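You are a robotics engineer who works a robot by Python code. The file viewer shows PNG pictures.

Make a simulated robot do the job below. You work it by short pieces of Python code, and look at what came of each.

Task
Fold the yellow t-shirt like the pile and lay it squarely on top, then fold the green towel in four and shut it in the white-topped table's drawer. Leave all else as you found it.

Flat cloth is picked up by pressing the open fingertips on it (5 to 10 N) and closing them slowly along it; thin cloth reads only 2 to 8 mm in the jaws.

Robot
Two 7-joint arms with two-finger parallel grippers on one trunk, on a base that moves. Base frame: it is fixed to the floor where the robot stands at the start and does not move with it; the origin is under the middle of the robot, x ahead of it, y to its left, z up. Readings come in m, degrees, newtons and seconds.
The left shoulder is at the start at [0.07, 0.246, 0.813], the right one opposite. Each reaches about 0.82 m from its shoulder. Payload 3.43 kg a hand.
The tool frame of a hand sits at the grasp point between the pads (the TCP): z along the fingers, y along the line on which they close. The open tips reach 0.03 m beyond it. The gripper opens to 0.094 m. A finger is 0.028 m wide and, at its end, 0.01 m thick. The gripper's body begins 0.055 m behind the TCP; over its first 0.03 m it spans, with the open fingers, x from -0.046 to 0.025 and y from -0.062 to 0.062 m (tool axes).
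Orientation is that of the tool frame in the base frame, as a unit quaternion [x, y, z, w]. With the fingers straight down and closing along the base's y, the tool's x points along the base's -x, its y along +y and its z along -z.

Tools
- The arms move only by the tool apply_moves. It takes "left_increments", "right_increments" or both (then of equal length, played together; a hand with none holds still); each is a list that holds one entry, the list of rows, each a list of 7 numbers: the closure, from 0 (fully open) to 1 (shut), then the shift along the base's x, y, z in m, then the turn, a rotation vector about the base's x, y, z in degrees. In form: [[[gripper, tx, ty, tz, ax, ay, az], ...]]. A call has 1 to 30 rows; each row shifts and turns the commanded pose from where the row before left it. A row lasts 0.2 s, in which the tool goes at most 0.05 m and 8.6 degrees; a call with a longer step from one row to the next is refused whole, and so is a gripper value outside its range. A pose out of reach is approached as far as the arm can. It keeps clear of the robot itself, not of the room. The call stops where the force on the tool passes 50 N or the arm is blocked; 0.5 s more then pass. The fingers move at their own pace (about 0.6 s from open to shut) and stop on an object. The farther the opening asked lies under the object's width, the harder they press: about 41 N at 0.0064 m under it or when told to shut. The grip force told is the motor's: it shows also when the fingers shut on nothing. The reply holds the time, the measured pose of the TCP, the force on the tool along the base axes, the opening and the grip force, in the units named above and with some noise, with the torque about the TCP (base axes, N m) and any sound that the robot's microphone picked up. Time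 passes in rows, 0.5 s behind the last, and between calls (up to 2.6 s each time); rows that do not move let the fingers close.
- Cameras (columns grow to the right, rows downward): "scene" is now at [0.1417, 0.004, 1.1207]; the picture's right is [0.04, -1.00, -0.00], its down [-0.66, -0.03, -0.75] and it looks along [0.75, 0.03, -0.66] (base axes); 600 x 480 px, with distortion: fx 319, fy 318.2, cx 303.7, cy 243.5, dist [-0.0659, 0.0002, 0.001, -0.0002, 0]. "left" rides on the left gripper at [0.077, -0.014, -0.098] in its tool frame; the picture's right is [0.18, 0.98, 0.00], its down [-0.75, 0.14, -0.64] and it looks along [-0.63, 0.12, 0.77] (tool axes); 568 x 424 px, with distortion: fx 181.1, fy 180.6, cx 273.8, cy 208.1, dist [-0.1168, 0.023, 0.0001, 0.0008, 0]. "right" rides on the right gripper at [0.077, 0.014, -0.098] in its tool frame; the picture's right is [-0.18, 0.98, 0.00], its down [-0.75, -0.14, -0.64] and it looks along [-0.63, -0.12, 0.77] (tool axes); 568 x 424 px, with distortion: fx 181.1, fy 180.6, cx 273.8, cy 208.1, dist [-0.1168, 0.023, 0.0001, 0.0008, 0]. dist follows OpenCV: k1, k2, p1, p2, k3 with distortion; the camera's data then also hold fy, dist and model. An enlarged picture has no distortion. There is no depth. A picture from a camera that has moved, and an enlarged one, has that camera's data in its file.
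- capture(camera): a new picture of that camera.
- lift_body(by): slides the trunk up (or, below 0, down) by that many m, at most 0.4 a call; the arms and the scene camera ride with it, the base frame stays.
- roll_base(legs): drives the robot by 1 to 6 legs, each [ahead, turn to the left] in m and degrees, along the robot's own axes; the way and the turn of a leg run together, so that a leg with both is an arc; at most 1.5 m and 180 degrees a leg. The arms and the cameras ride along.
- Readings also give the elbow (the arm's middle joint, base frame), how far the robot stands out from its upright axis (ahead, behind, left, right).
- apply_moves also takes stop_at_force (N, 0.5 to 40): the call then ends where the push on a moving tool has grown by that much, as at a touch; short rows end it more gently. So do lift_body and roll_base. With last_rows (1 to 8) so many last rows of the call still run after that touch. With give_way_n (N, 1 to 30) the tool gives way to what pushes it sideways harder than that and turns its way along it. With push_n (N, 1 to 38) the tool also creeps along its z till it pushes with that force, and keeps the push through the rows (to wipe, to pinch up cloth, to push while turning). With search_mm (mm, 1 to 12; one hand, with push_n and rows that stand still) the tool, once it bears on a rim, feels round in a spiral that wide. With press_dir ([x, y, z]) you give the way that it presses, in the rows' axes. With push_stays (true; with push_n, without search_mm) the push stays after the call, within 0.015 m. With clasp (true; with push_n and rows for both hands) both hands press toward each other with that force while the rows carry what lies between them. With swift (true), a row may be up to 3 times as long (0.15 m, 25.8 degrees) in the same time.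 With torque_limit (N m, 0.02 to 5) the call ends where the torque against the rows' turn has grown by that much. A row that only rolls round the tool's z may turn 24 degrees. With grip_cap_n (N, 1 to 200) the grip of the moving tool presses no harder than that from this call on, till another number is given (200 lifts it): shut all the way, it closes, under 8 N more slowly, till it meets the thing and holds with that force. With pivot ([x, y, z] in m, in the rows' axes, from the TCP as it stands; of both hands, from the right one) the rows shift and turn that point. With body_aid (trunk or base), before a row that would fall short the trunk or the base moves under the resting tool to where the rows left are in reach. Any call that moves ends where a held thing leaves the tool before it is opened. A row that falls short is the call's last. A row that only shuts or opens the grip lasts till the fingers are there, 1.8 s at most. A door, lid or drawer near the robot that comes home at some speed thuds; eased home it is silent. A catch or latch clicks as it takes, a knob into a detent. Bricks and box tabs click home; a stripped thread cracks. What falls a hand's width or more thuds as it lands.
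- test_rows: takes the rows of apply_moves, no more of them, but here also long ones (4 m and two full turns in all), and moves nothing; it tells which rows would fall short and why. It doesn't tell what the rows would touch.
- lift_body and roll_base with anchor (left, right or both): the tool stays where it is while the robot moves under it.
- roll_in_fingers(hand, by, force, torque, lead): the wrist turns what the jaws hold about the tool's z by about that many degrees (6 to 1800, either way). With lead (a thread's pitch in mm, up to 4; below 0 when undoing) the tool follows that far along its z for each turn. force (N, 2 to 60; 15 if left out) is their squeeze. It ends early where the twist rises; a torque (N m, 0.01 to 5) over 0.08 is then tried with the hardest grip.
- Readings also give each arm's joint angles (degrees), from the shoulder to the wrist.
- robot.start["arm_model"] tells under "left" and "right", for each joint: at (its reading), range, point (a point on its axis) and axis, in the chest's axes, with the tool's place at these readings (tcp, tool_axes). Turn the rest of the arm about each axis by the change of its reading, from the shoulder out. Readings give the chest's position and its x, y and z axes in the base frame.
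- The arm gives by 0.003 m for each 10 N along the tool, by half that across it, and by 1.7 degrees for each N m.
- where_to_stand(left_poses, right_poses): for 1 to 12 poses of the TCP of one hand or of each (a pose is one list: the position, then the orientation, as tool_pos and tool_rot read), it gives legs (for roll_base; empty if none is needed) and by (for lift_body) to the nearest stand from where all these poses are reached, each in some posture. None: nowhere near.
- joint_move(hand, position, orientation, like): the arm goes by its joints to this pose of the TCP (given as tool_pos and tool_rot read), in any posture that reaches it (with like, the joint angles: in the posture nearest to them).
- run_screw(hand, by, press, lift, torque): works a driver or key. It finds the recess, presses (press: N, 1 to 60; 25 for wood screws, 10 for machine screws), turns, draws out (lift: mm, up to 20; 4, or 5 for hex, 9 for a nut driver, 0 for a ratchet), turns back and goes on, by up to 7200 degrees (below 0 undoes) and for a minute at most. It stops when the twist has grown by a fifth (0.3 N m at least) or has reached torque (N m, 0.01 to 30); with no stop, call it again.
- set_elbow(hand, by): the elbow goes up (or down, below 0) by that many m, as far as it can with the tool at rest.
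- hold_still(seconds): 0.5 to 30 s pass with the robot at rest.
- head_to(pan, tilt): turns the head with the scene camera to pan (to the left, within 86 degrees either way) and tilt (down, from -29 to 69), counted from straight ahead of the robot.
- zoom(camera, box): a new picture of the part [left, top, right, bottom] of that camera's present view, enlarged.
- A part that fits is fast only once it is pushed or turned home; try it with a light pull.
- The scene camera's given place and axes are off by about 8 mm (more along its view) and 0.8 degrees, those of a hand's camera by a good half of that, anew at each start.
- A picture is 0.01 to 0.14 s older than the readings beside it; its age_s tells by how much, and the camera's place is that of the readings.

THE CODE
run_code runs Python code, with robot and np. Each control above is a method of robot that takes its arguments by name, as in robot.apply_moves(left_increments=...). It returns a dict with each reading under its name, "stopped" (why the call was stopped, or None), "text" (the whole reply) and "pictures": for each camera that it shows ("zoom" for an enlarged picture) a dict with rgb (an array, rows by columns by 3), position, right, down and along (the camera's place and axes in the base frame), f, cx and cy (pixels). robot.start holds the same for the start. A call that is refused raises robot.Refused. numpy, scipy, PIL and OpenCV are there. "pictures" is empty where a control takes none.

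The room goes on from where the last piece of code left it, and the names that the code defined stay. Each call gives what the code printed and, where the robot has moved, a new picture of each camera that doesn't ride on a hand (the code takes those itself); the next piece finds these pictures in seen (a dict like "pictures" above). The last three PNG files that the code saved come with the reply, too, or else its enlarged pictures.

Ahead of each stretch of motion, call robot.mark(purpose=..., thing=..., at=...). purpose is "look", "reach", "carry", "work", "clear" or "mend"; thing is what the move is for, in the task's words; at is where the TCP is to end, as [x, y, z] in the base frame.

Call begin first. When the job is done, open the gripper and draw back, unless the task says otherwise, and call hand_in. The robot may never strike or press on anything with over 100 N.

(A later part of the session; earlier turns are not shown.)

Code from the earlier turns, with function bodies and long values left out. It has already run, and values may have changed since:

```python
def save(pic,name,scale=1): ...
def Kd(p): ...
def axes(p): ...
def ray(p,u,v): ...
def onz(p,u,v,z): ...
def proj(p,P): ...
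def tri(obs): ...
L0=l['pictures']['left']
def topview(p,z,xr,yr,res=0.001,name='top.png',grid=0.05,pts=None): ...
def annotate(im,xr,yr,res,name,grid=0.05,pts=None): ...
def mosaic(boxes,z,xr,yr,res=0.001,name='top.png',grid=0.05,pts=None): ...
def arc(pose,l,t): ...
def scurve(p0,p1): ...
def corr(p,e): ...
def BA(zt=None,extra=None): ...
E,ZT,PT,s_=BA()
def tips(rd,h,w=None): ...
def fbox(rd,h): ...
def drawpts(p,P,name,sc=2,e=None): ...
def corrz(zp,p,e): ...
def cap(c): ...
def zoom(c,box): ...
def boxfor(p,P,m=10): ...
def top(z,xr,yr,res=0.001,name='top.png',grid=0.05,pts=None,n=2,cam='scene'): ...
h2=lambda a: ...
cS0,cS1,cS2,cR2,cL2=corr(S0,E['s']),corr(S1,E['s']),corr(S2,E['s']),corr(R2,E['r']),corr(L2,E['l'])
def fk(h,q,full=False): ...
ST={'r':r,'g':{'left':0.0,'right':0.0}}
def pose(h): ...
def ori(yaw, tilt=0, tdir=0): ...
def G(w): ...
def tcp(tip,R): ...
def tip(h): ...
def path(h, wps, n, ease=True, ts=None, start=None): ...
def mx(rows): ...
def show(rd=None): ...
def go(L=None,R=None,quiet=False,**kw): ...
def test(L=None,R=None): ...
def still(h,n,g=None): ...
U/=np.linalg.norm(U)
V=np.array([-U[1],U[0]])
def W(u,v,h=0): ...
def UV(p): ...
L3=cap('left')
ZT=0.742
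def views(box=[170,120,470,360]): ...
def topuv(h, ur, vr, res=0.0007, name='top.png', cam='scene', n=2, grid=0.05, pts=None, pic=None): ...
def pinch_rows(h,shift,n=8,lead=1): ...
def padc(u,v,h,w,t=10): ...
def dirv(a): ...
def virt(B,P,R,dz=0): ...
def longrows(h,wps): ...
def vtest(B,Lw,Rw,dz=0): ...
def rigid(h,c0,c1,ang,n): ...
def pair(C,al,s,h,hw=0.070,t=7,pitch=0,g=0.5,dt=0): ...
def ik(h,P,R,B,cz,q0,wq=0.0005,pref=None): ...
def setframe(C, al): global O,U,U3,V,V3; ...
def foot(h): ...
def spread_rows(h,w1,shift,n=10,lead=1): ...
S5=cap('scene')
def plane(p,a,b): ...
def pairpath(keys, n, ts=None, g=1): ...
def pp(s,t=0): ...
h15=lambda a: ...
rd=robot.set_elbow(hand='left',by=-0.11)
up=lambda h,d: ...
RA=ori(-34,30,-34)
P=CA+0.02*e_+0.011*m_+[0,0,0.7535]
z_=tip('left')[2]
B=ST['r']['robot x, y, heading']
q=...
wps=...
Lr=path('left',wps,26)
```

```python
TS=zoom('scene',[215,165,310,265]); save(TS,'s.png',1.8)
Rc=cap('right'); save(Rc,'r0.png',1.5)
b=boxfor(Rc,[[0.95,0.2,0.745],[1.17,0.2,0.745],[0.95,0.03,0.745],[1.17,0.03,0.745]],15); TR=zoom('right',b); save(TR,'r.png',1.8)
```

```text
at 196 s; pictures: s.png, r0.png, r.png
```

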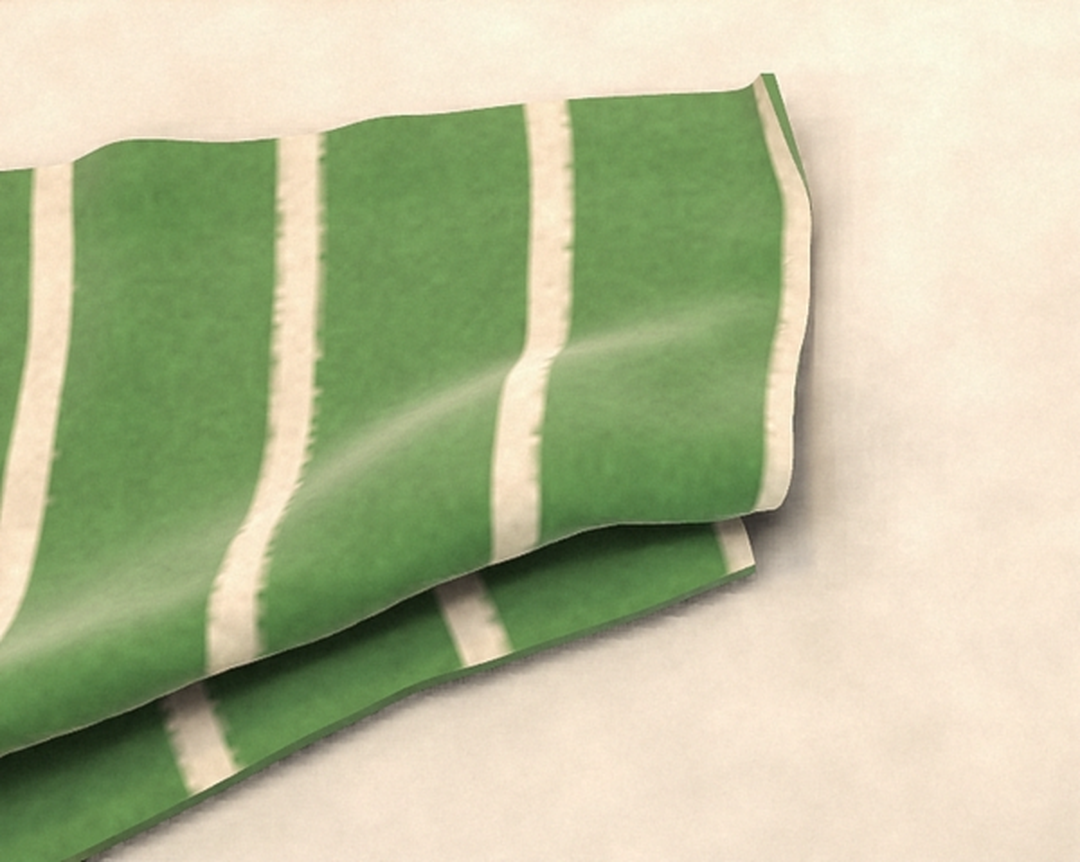

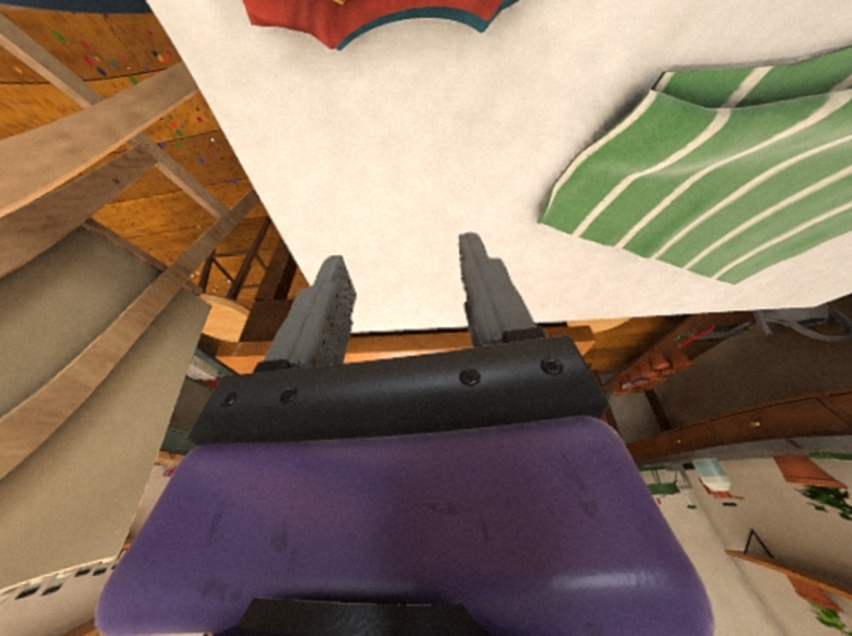

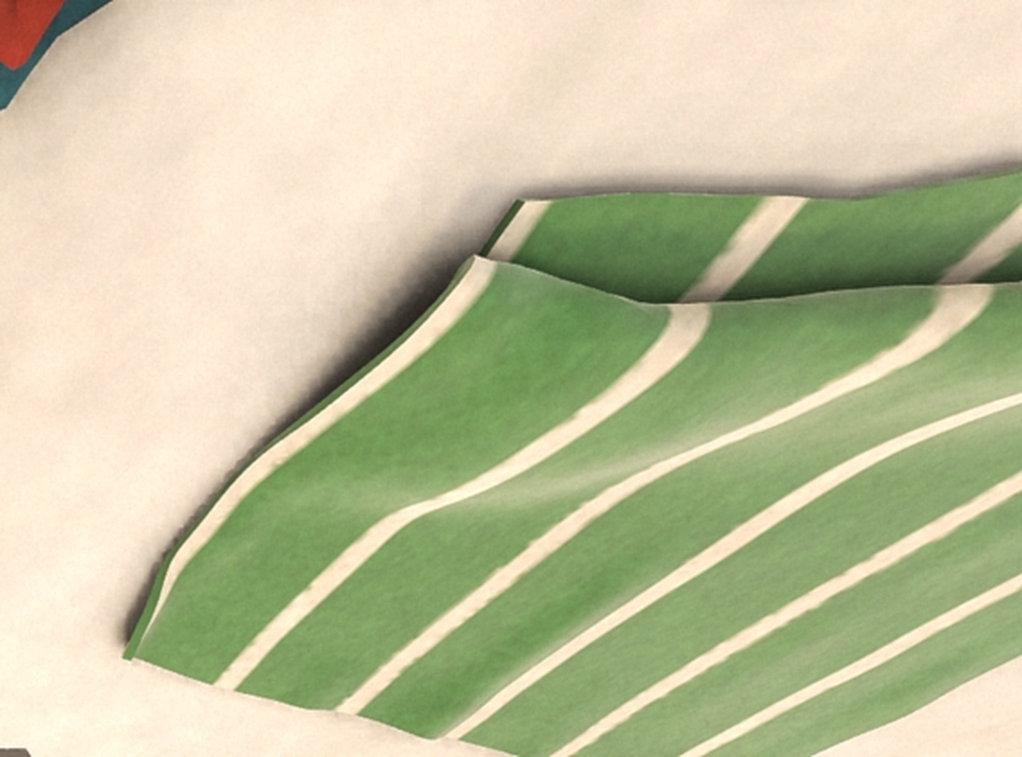

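```python
h18=lambda a:((a[0]+.5)/1.8-.5,(a[1]+.5)/1.8-.5)
print('b',tri([(TS,*h18((754,566))),(TR,*h18((524,202)))]))
print('fold end',tri([(TS,*h18((780,505))),(TR,*h18((477,257)))]))
print('stripe on fold',tri([(TS,*h18((517,555))),(TR,*h18((690,306)))]))
print('stripe on edge',tri([(TS,*h18((487,658))),(TR,*h18((785,197)))]))
print('d',tri([(TS,*h18((763,74))),(TR,*h18((133,658)))]))
```

```text
b (array([0.997 , 0.1105, 0.7434]), [0.000945521062362034, 0.0009455210623616557])
fold end (array([1.0063, 0.0991, 0.7532]), [0.0012714787278879241, 0.0012714787278880146])
stripe on fold (array([1.0167, 0.168 , 0.7578]), [0.0017157232155772773, 0.0017157232155770167])
stripe on edge (array([0.9974, 0.1839, 0.7442]), [0.00037122514671489136, 0.00037122514671471057])
d (array([1.1403, 0.0507, 0.7582]), [0.0005619775520693164, 0.0005619775520693783])
at 196 s; pictures: none, as the robot has not moved
```

```python
robot.mark(purpose='reach',thing='green towel',at=[1.22,0.436,0.776])
Rl=pose('left')[1]
Lr=path('left',[(tip('left')+[0,0,0.04],Rl,1),(np.array([1.13,0.33,0.86]),ori(-100,8,-60),G(0.044))],10)
Rr=path('right',[(np.array([1.05,-0.05,0.87]),ori(50,5,0),G(0.044))],10)
test(Lr,Rr); go(Lr,Rr,quiet=True)
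rd=robot.roll_base(legs=[[0.0,15.5]]); ST['r']=rd; show()
_=top(0.745,(0.9,1.35),(-0.05,0.62),0.0006); save(cap('left'),'l.png',1.5); save(cap('right'),'r.png',1.5)
```

```text
L (np.float64(0.0556), np.float64(6.52))
R (np.float64(0.0082), np.float64(5.2))
every row is in reach
Traceback (most recent call last):
  File "code72", line 6, in <module>
    test(Lr,Rr); go(Lr,Rr,quiet=True)
                 ~~^^^^^^^^^^^^^^^^^^
  File "code12", line 46, in go
    rd=robot.apply_moves(**a,**kw); ST['r']=rd
Refused: row 8 steps farther than a row can; nothing moved
at 196 s; pictures: scene
```

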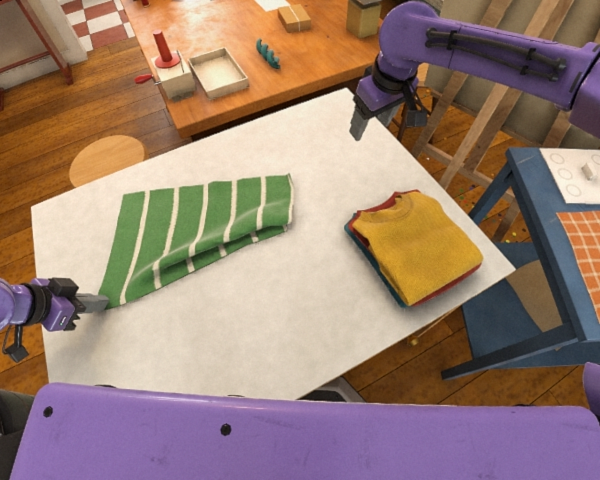

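```python
Lr=path('left',[(tip('left')+[0,0,0.04],Rl,1),(np.array([1.20,0.27,0.83]),ori(-115,3,-60),G(0.044))],15)
Rr=path('right',[(np.array([1.04,-0.075,0.84]),ori(58,0,0),G(0.044))],15)
test(Lr,Rr); go(Lr,Rr,quiet=True)
rd=robot.roll_base(legs=[[0.0,15.5]]); ST['r']=rd; show()
_=top(0.745,(0.9,1.35),(-0.05,0.62),0.0006); save(cap('left'),'l.png',1.5); save(cap('right'),'r.png',1.5)
```

```text
L (np.float64(0.0479), np.float64(5.43))
R (np.float64(0.0061), np.float64(4.05))
every row is in reach
t 202.1 stopped: None
left tip [1.1716 0.455  0.8272] F [0.0, 0.5, -0.2] w 0.0439 gf 0.0 q [88.1, 46.9, 87.0, 75.4, -59.5, -99.1, -30.9] elb [0.883, 0.645, 1.074]
right tip [1.112  0.0788 0.8399] F [0.2, 0.6, 0.4] w 0.0432 gf 0.1 q [100.4, 14.5, 67.4, 62.8, -43.8, -92.5, -11.6] elb [0.826, -0.085, 1.124]
base [0.5235, 0.263, -9.3] chest z 1.0834
>> stops so far: 1
at 202 s; pictures: scene, top.png, l.png, r.png
```

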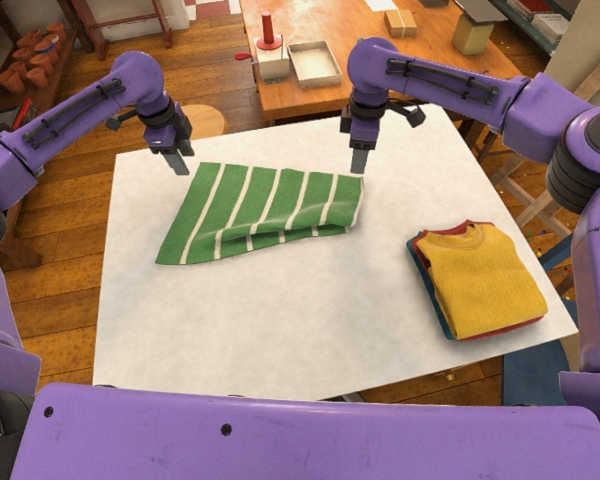

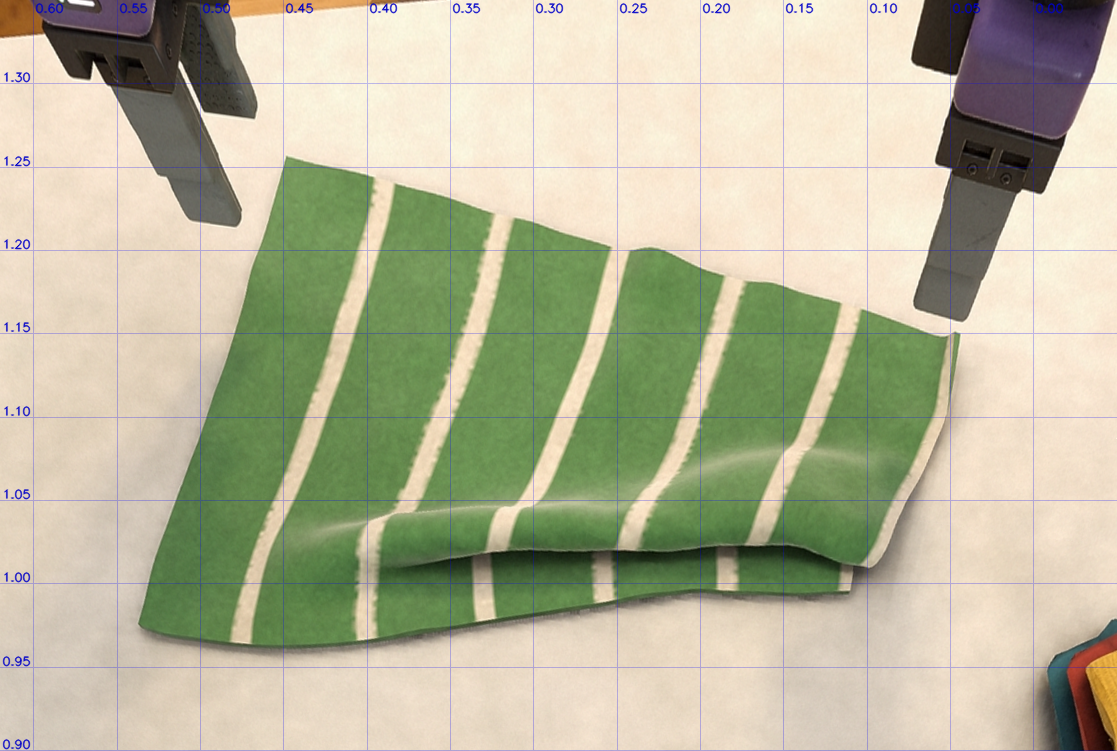

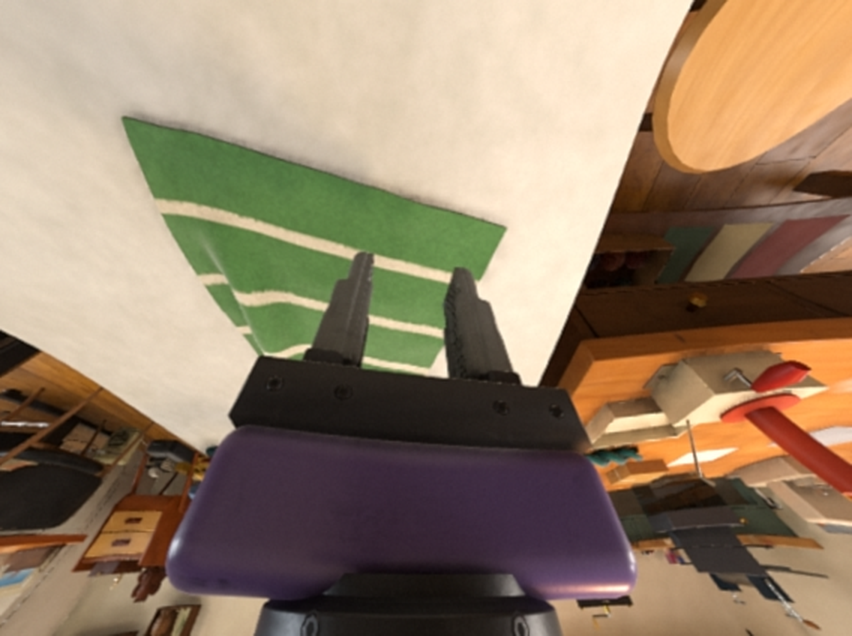

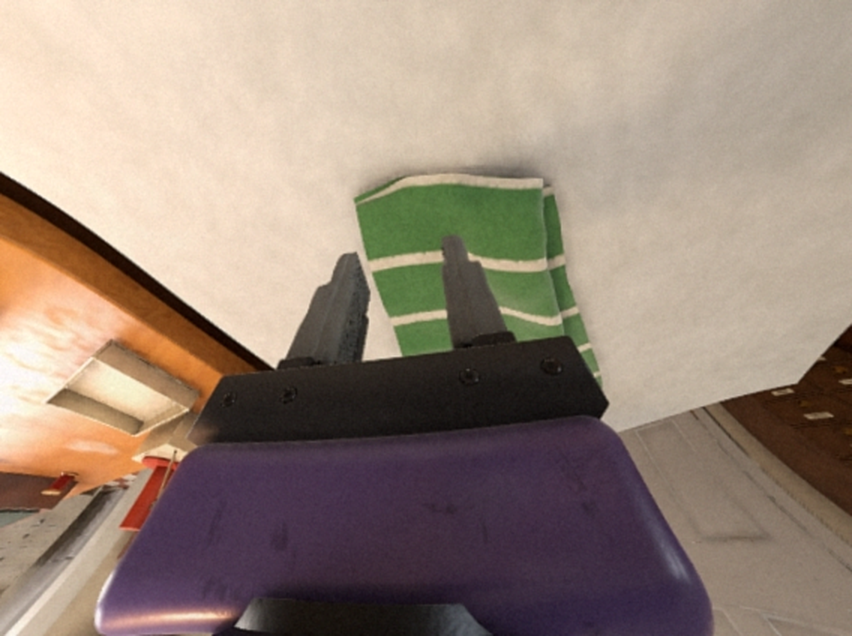

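```python
TA=-15.4; dn=dirv(TA); dl=dirv(TA+90); w_=0.042
PL=np.array([1.256,0.448,ZT])-0.025*dl-0.029*dn; PR=np.array([1.1535,0.075,ZT])-0.029*dn
print(PL,PR,np.linalg.norm(PL-PR))
RL=ori(TA-90);RR=ori(TA+90)
Lr=path('left',[(PL+[0,0,0.03],RL,G(w_)),(PL+[0,0,0.007],RL,G(w_))],8); Rr=path('right',[(PR+[0,0,0.035],RR,G(w_)),(PR+[0,0,0.007],RR,G(w_))],8)
test(Lr,Rr); go(Lr,Rr,quiet=True)
go(still('left',6),still('right',6),push_n=7)
save(zoom('left',[170,90,410,250]),'l.png',1.5);save(zoom('right',[150,90,390,250]),'r.png',1.5)
```

```text
[1.2214 0.4316 0.742 ] [1.1255 0.0827 0.742 ] 0.3618271626189968
L (np.float64(0.0182), np.float64(1.37))
R (np.float64(0.0146), np.float64(0.19))
every row is in reach
t 205.5 stopped: None
left tip [1.2213 0.4313 0.744 ] F [0.9, 0.3, 6.2] w 0.041 gf 0.1 q [80.6, 26.9, 84.8, 43.7, -61.6, -92.1, -51.5] elb [0.916, 0.552, 1.036]
right tip [1.1257 0.0826 0.745 ] F [0.2, 0.2, 6.4] w 0.0421 gf 0.0 q [89.0, 8.0, 65.9, 50.4, -50.5, -84.2, -20.0] elb [0.837, -0.054, 1.066]
base [0.5235, 0.263, -9.3] chest z 1.083
>> left joints allow a turn about the tool's z of: [120.0, -230.0]
>> right joints allow a turn about the tool's z of: [220.0, -160.0]
>> stops so far: 1
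at 206 s; pictures: scene, l.png, r.png
```

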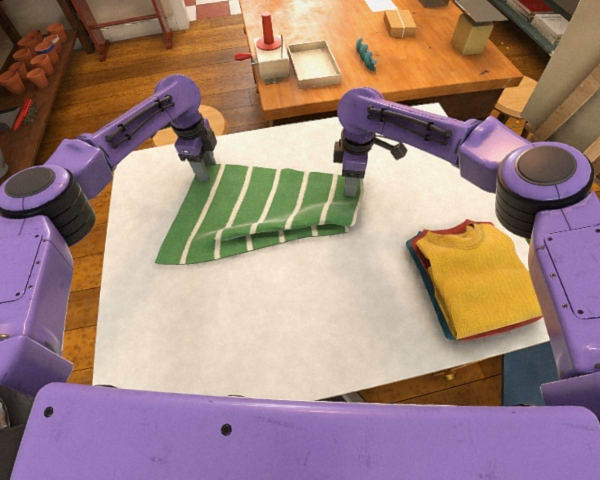

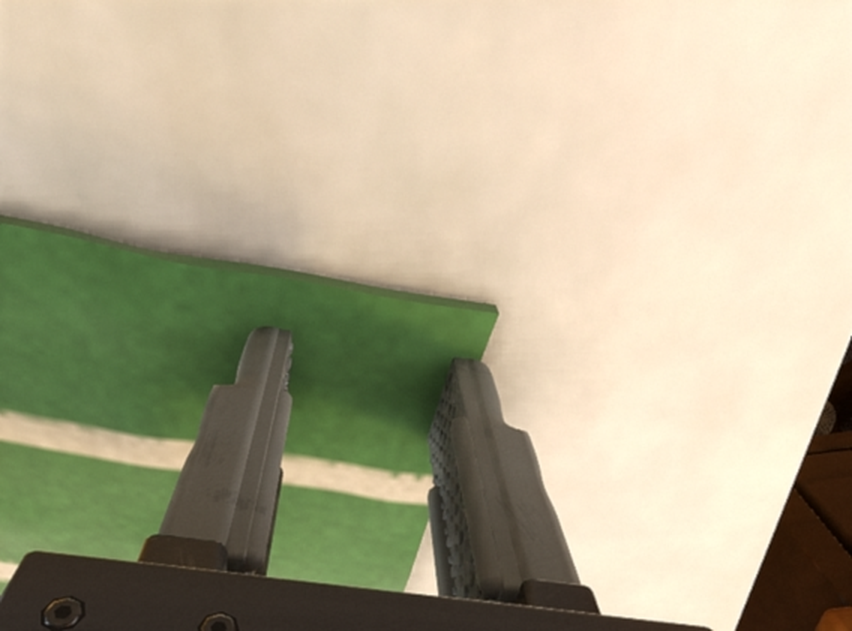

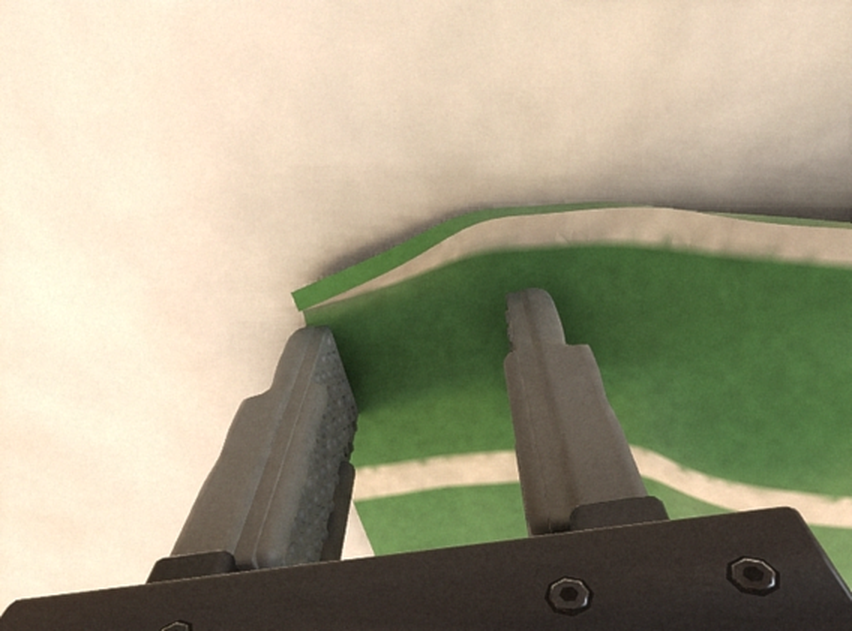

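```python
go(pinch_rows('left',-dn*0.018),pinch_rows('right',-dn*0.018),push_n=7)
if min(ST['r']['left_grip_width'],ST['r']['right_grip_width'])>0.002:
    mid=(tip('left')+tip('right'))/2; HT=np.linalg.norm(tip('left')-tip('right'))/2; print(HT)
    robot.mark(purpose='work',thing='green towel',at=[1.06,0.38,1.06])
    keys=[(*mid[:2],mid[2]-ZT,TA,0,HT,0),(1.13,0.255,0.10,TA+1,5,HT+0.002,0),(1.03,0.22,0.29,-9.3,15,HT+0.003,0)]
    Lr,Rr=pairpath(keys,14); test(Lr,Rr); go(Lr,Rr)
save(cap('left'),'l.png',1.5); save(cap('right'),'r.png',1.5); save(cap('scene'),'s.png',2)
```

```text
t 212.7 stopped: None
left tip [1.2041 0.4355 0.7439] F [2.2, -0.6, 6.4] w 0.0052 gf 9.6 q [81.4, 32.2, 83.2, 53.3, -62.0, -91.0, -47.6] elb [0.91, 0.578, 1.041]
right tip [1.108  0.0868 0.745 ] F [0.6, 0.4, 6.5] w 0.0041 gf 40.9 q [91.4, 11.1, 63.9, 58.8, -51.4, -81.4, -16.4] elb [0.834, -0.07, 1.077]
base [0.5235, 0.263, -9.3] chest z 1.083
>> left joints allow a turn about the tool's z of: [120.0, -230.0]
>> right joints allow a turn about the tool's z of: [220.0, -160.0]
>> stops so far: 1
0.1808330207057441
L (np.float64(0.031), np.float64(1.54))
R (np.float64(0.0295), np.float64(1.54))
every row is in reach
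t 216.0 stopped: None
left tip [1.0597 0.402  1.0271] F [0.9, 0.2, -0.1] w 0.005 gf 8.2 q [116.9, 56.9, 84.8, 109.5, -44.7, -113.7, 0.0] elb [0.834, 0.689, 1.164]
right tip [0.9995 0.0388 1.0284] F [-0.1, 0.8, -0.5] w 0.004 gf 40.9 q [131.8, 40.8, 67.9, 106.0, -41.5, -97.4, -0.7] elb [0.707, -0.19, 1.233]
base [0.5235, 0.263, -9.3] chest z 1.0835
>> left joints allow a turn about the tool's z of: [200.0, -220.0]
>> right joints allow a turn about the tool's z of: [220.0, -210.0]
>> stops so far: 1
at 217 s; pictures: scene, l.png, r.png, s.png
```

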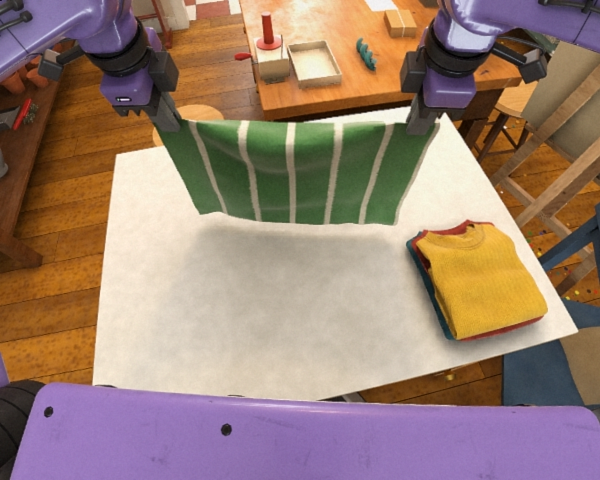

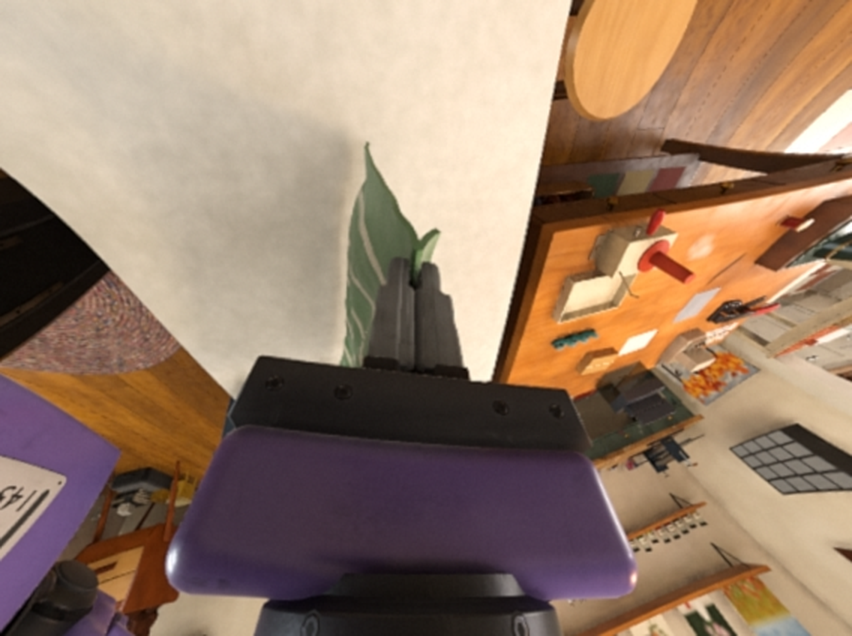

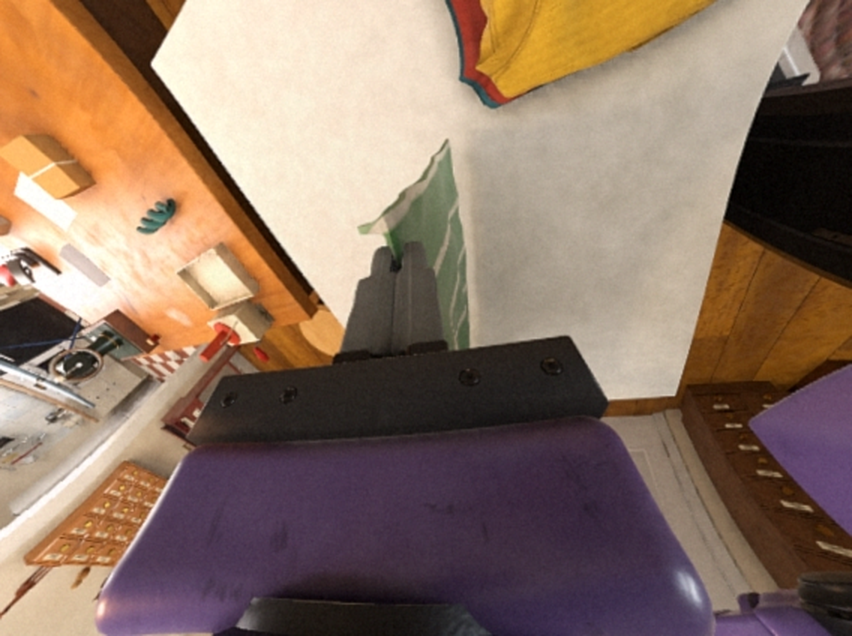

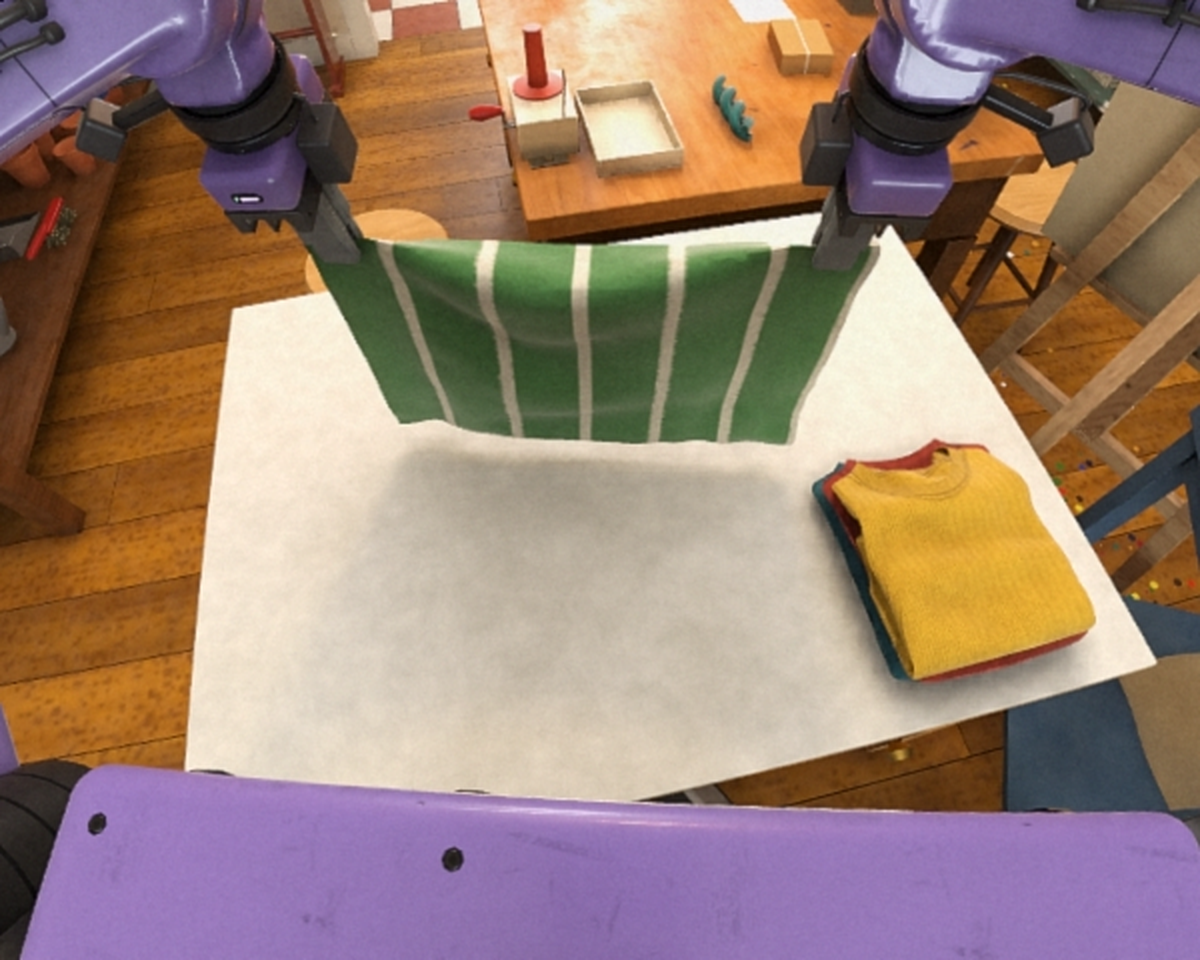

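```python
Sc=cap('scene'); Lc=cap('left'); Rc=cap('right')
KN=tri([(cS0,*h2((684,481))),(cS1,*h2((671,376))),(cS2,*h2((981,777))),(S5,*h2((827,682))),(Sc,*h2((899,752)))]); print('knob',KN)
print('front lower left',tri([(cS0,*h2((511,502))),(cS1,*h2((533,388))),(corr(L0,E['l']),*h2((490,354)))]))
print('front lower right',tri([(cS0,*h2((848,491))),(cS1,*h2((801,378)))]))
for a,b in[((399,423),(Lc,*h15((367,143)))),((794,443),(Rc,*h15((448,140))))]: print('towel corner',tri([(Sc,*h2(a)),b]))
_=topview(L3,0.0,(-0.6,0.8),(-0.5,1.1),0.002,'f1.png',0.1)
_=topview(Lc,0.0,(-0.6,0.8),(-0.5,1.1),0.002,'f2.png',0.1)
_=topview(Rc,0.0,(-0.6,0.8),(-0.5,1.1),0.002,'f3.png',0.1)
```

```text
knob (array([ 0.6803, -0.0474,  0.6687]), [0.0004582250264590395, 0.0011480732911005025, 0.0007223397881910859, 0.00026451638837778605, 0.00022561329304472615])
front lower left (array([0.6863, 0.1492, 0.6257]), [0.0006813076518458096, 0.0016020109636764941, 0.0011469583694332251])
front lower right (array([ 0.7155, -0.2409,  0.6297]), [0.0015432471474057915, 0.0015432471474059017])
towel corner (array([1.0662, 0.4329, 0.7856]), [0.002683836654566583, 0.0026838366545666086])
towel corner (array([1.0055, 0.0066, 0.7638]), [0.0069161125934719065, 0.006916112593471941])
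at 220 s; pictures: f1.png, f2.png, f3.png
```

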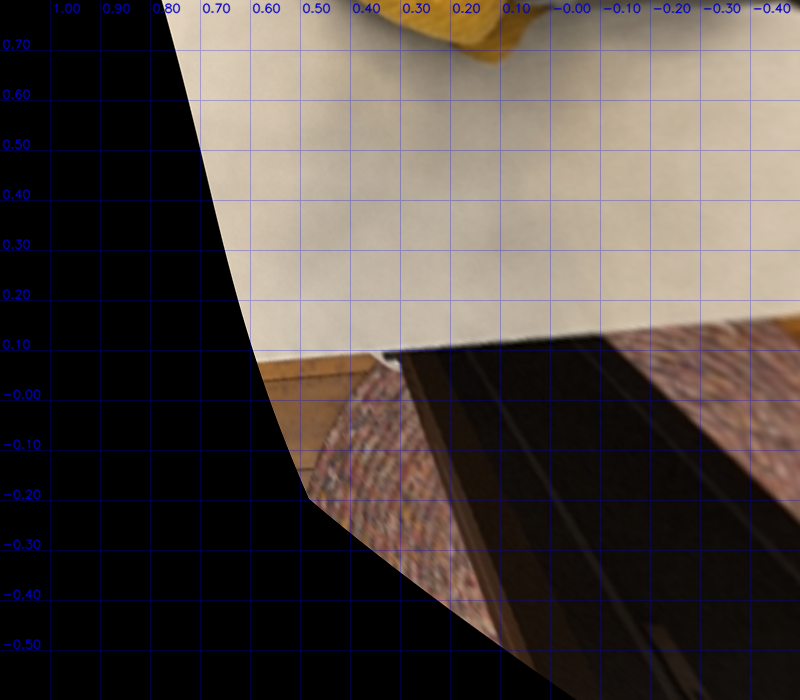

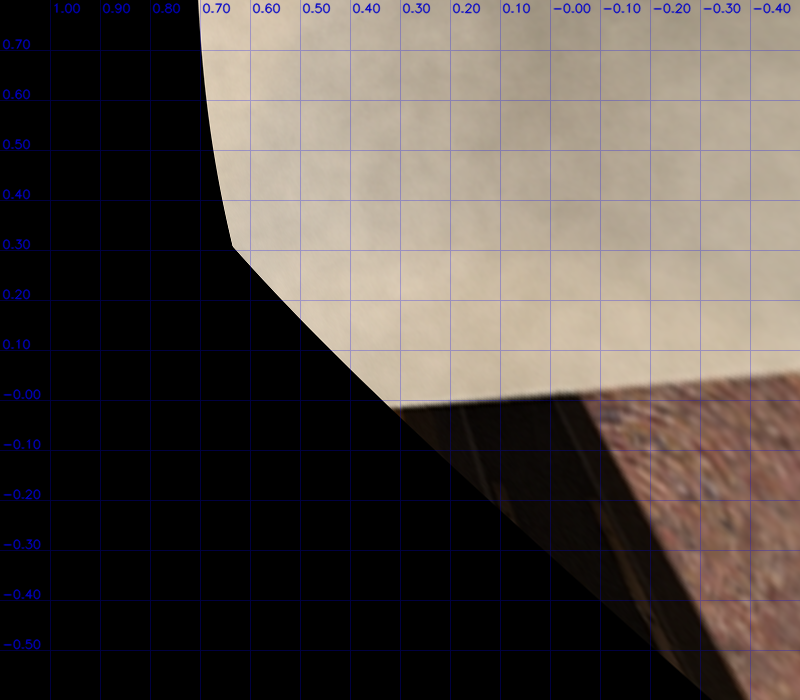

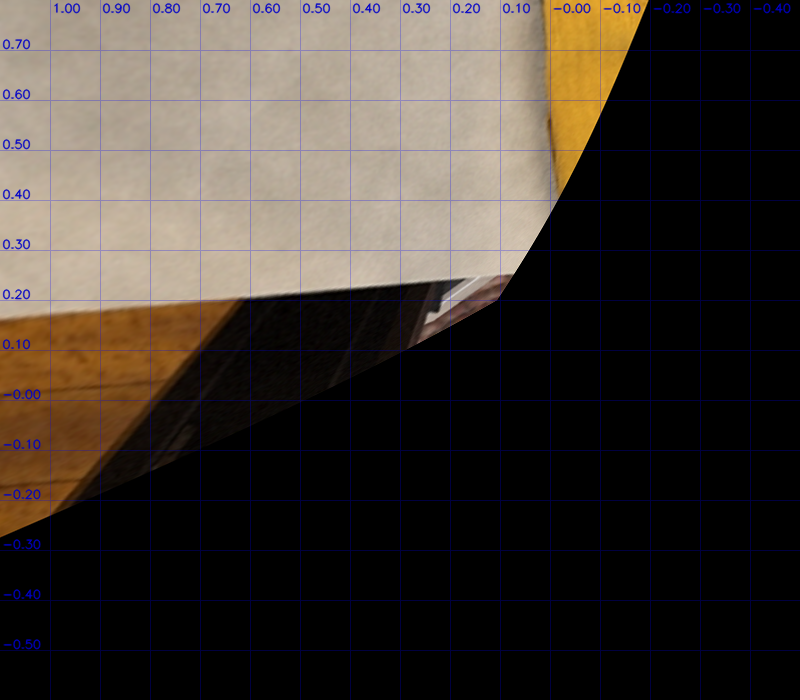

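```python
robot.mark(purpose='carry',thing='green towel',at=[0.77,0.54,1.057])
rd=robot.roll_base(legs=[[-0.24,14.2]]); ST['r']=rd; show()
save(cap('scene'),'s.png',2)
```

```text
t 222.5 stopped: None
left tip [0.7697 0.5435 1.0277] F [0.4, -0.4, -0.3] w 0.005 gf 9.2 q [118.7, 58.7, 84.8, 113.2, -44.1, -114.2, 2.5] elb [0.4711, 0.767, 1.166]
right tip [0.8024 0.177  1.03  ] F [0.0, 0.4, -0.2] w 0.004 gf 40.4 q [133.9, 42.4, 67.8, 109.6, -41.6, -97.4, 1.3] elb [0.568, -0.128, 1.237]
base [0.2869, 0.2726, 5.1] chest z 1.0864
>> stops so far: 1
at 223 s; pictures: scene, s.png
```

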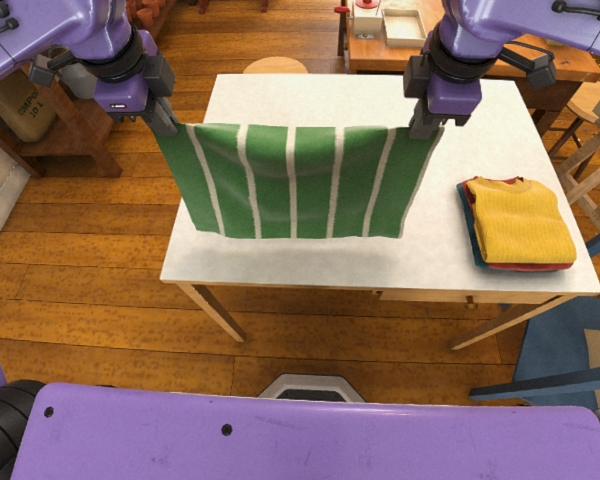

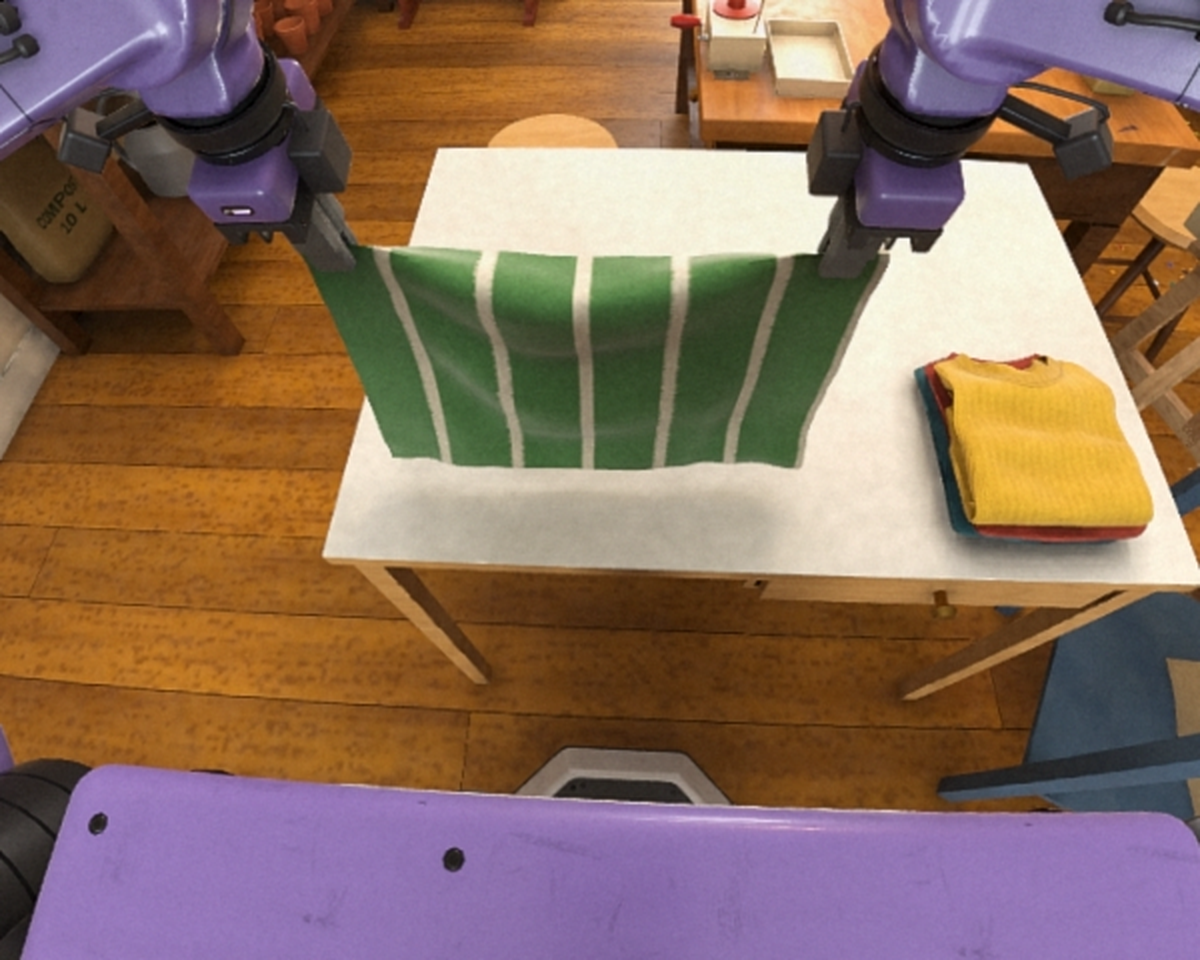

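```python
TC=np.array([0.662,0.305]); TA=4.9; setframe(TC,TA)
def tp(s,t=0): return TC+U*s+V*t
mid=(tip('left')+tip('right'))/2; HT=np.linalg.norm(tip('left')-tip('right'))/2; print(UV(mid),HT)
robot.mark(purpose='work',thing='green towel',at=[0.81,0.50,0.78])
keys=[(*mid[:2],mid[2]-ZT,5.1,15,HT,0),(*tp(0.205,0.01),0.285,TA,15,HT,0),(*tp(0.228),0.268,TA,12,HT,0),(*tp(0.205),0.238,TA,5,HT,0),(*tp(0.125),0.17,TA,-5,HT,0),(*tp(0.05),0.115,TA,-5,HT,0),(*tp(0.04),0.095,TA,0,HT,0)]
Lr,Rr=pairpath(keys,24,ts=[0,5,8,11,16,21,24]); test(Lr,Rr); go(Lr,Rr)
save(cap('left'),'l.png',1.5); save(cap('right'),'r.png',1.5); save(zoom('scene',[140,130,460,310]),'s.png',2)
```

```text
[0.1283 0.0445] 0.1839936901382666
L (np.float64(0.0259), np.float64(3.11))
R (np.float64(0.0259), np.float64(3.11))
every row is in reach
t 228.7 stopped: None
left tip [0.6863 0.4882 0.8366] F [0.0, 0.0, 0.3] w 0.005 gf 9.1 q [100.6, 58.1, 74.7, 126.5, -60.1, -97.9, 7.5] elb [0.492, 0.767, 1.109]
right tip [0.7177 0.1222 0.8349] F [0.3, 0.2, -0.2] w 0.004 gf 40.8 q [117.3, 54.7, 56.7, 126.6, -59.2, -85.4, 1.4] elb [0.57, -0.175, 1.155]
base [0.287, 0.2726, 5.0] chest z 1.0866
>> left joints allow a turn about the tool's z of: [210.0, -260.0]
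>> right joints allow a turn about the tool's z of: [260.0, -180.0]
>> stops so far: 1
at 229 s; pictures: scene, l.png, r.png, s.png
```

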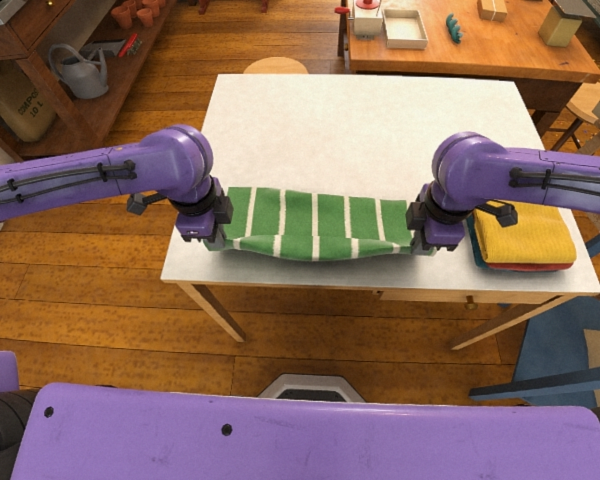

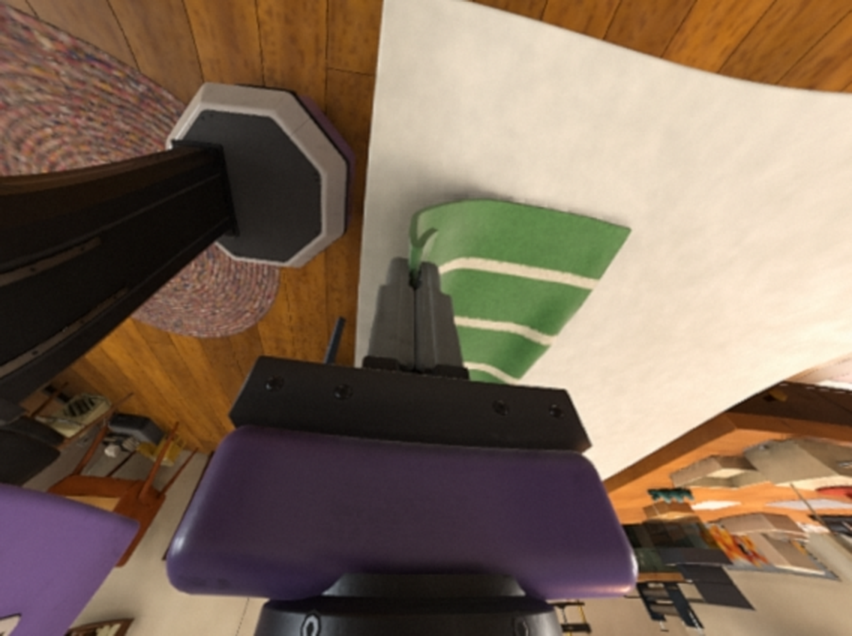

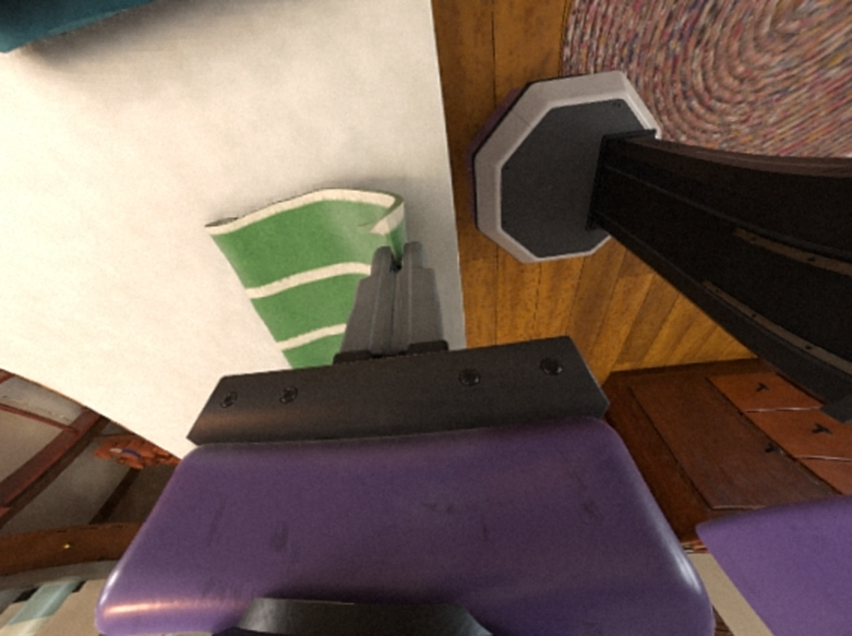

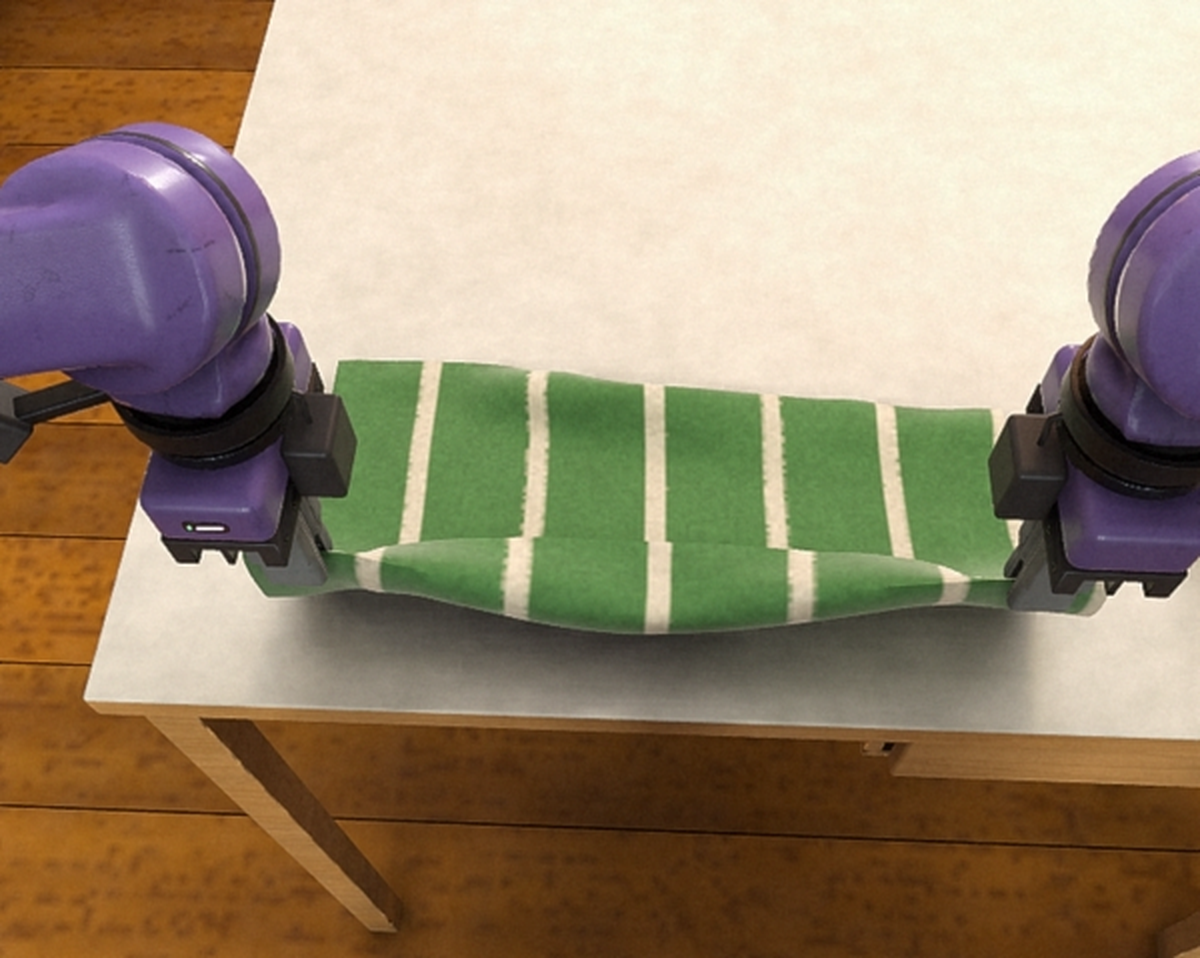

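```python
keys=[(*tp(0.04),0.095,TA,0,HT,0),(*tp(0.085),0.088,TA,12,HT+0.0005,0),(*tp(0.13),0.062,TA,22,HT+0.001,0)]
Lr,Rr=pairpath(keys,8); go(Lr,Rr)
a=topuv(0.003,(0.0,0.28),(0.12,0.26),0.0003,'l.png',cam='left',n=1,grid=0.02)
a=topuv(0.003,(0.0,0.28),(-0.26,-0.12),0.0003,'r.png',cam='right',n=1,grid=0.02)
save(zoom('scene',[140,130,460,310]),'s.png',2)
```

```text
t 230.8 stopped: None
left tip [0.776  0.5009 0.8033] F [-0.4, 0.4, 0.0] w 0.005 gf 8.8 q [92.5, 57.4, 74.3, 123.7, -95.2, -83.1, 7.0] elb [0.497, 0.765, 1.084]
right tip [0.8068 0.1311 0.804 ] F [0.0, 0.2, 0.7] w 0.004 gf 41.0 q [110.1, 52.1, 55.6, 123.6, -94.0, -72.2, 8.5] elb [0.587, -0.165, 1.136]
base [0.287, 0.2726, 5.0] chest z 1.0869
>> left joints allow a turn about the tool's z of: [170.0, -160.0]
>> right joints allow a turn about the tool's z of: [160.0, -170.0]
>> stops so far: 1
at 231 s; pictures: scene, l.png, r.png, s.png
```

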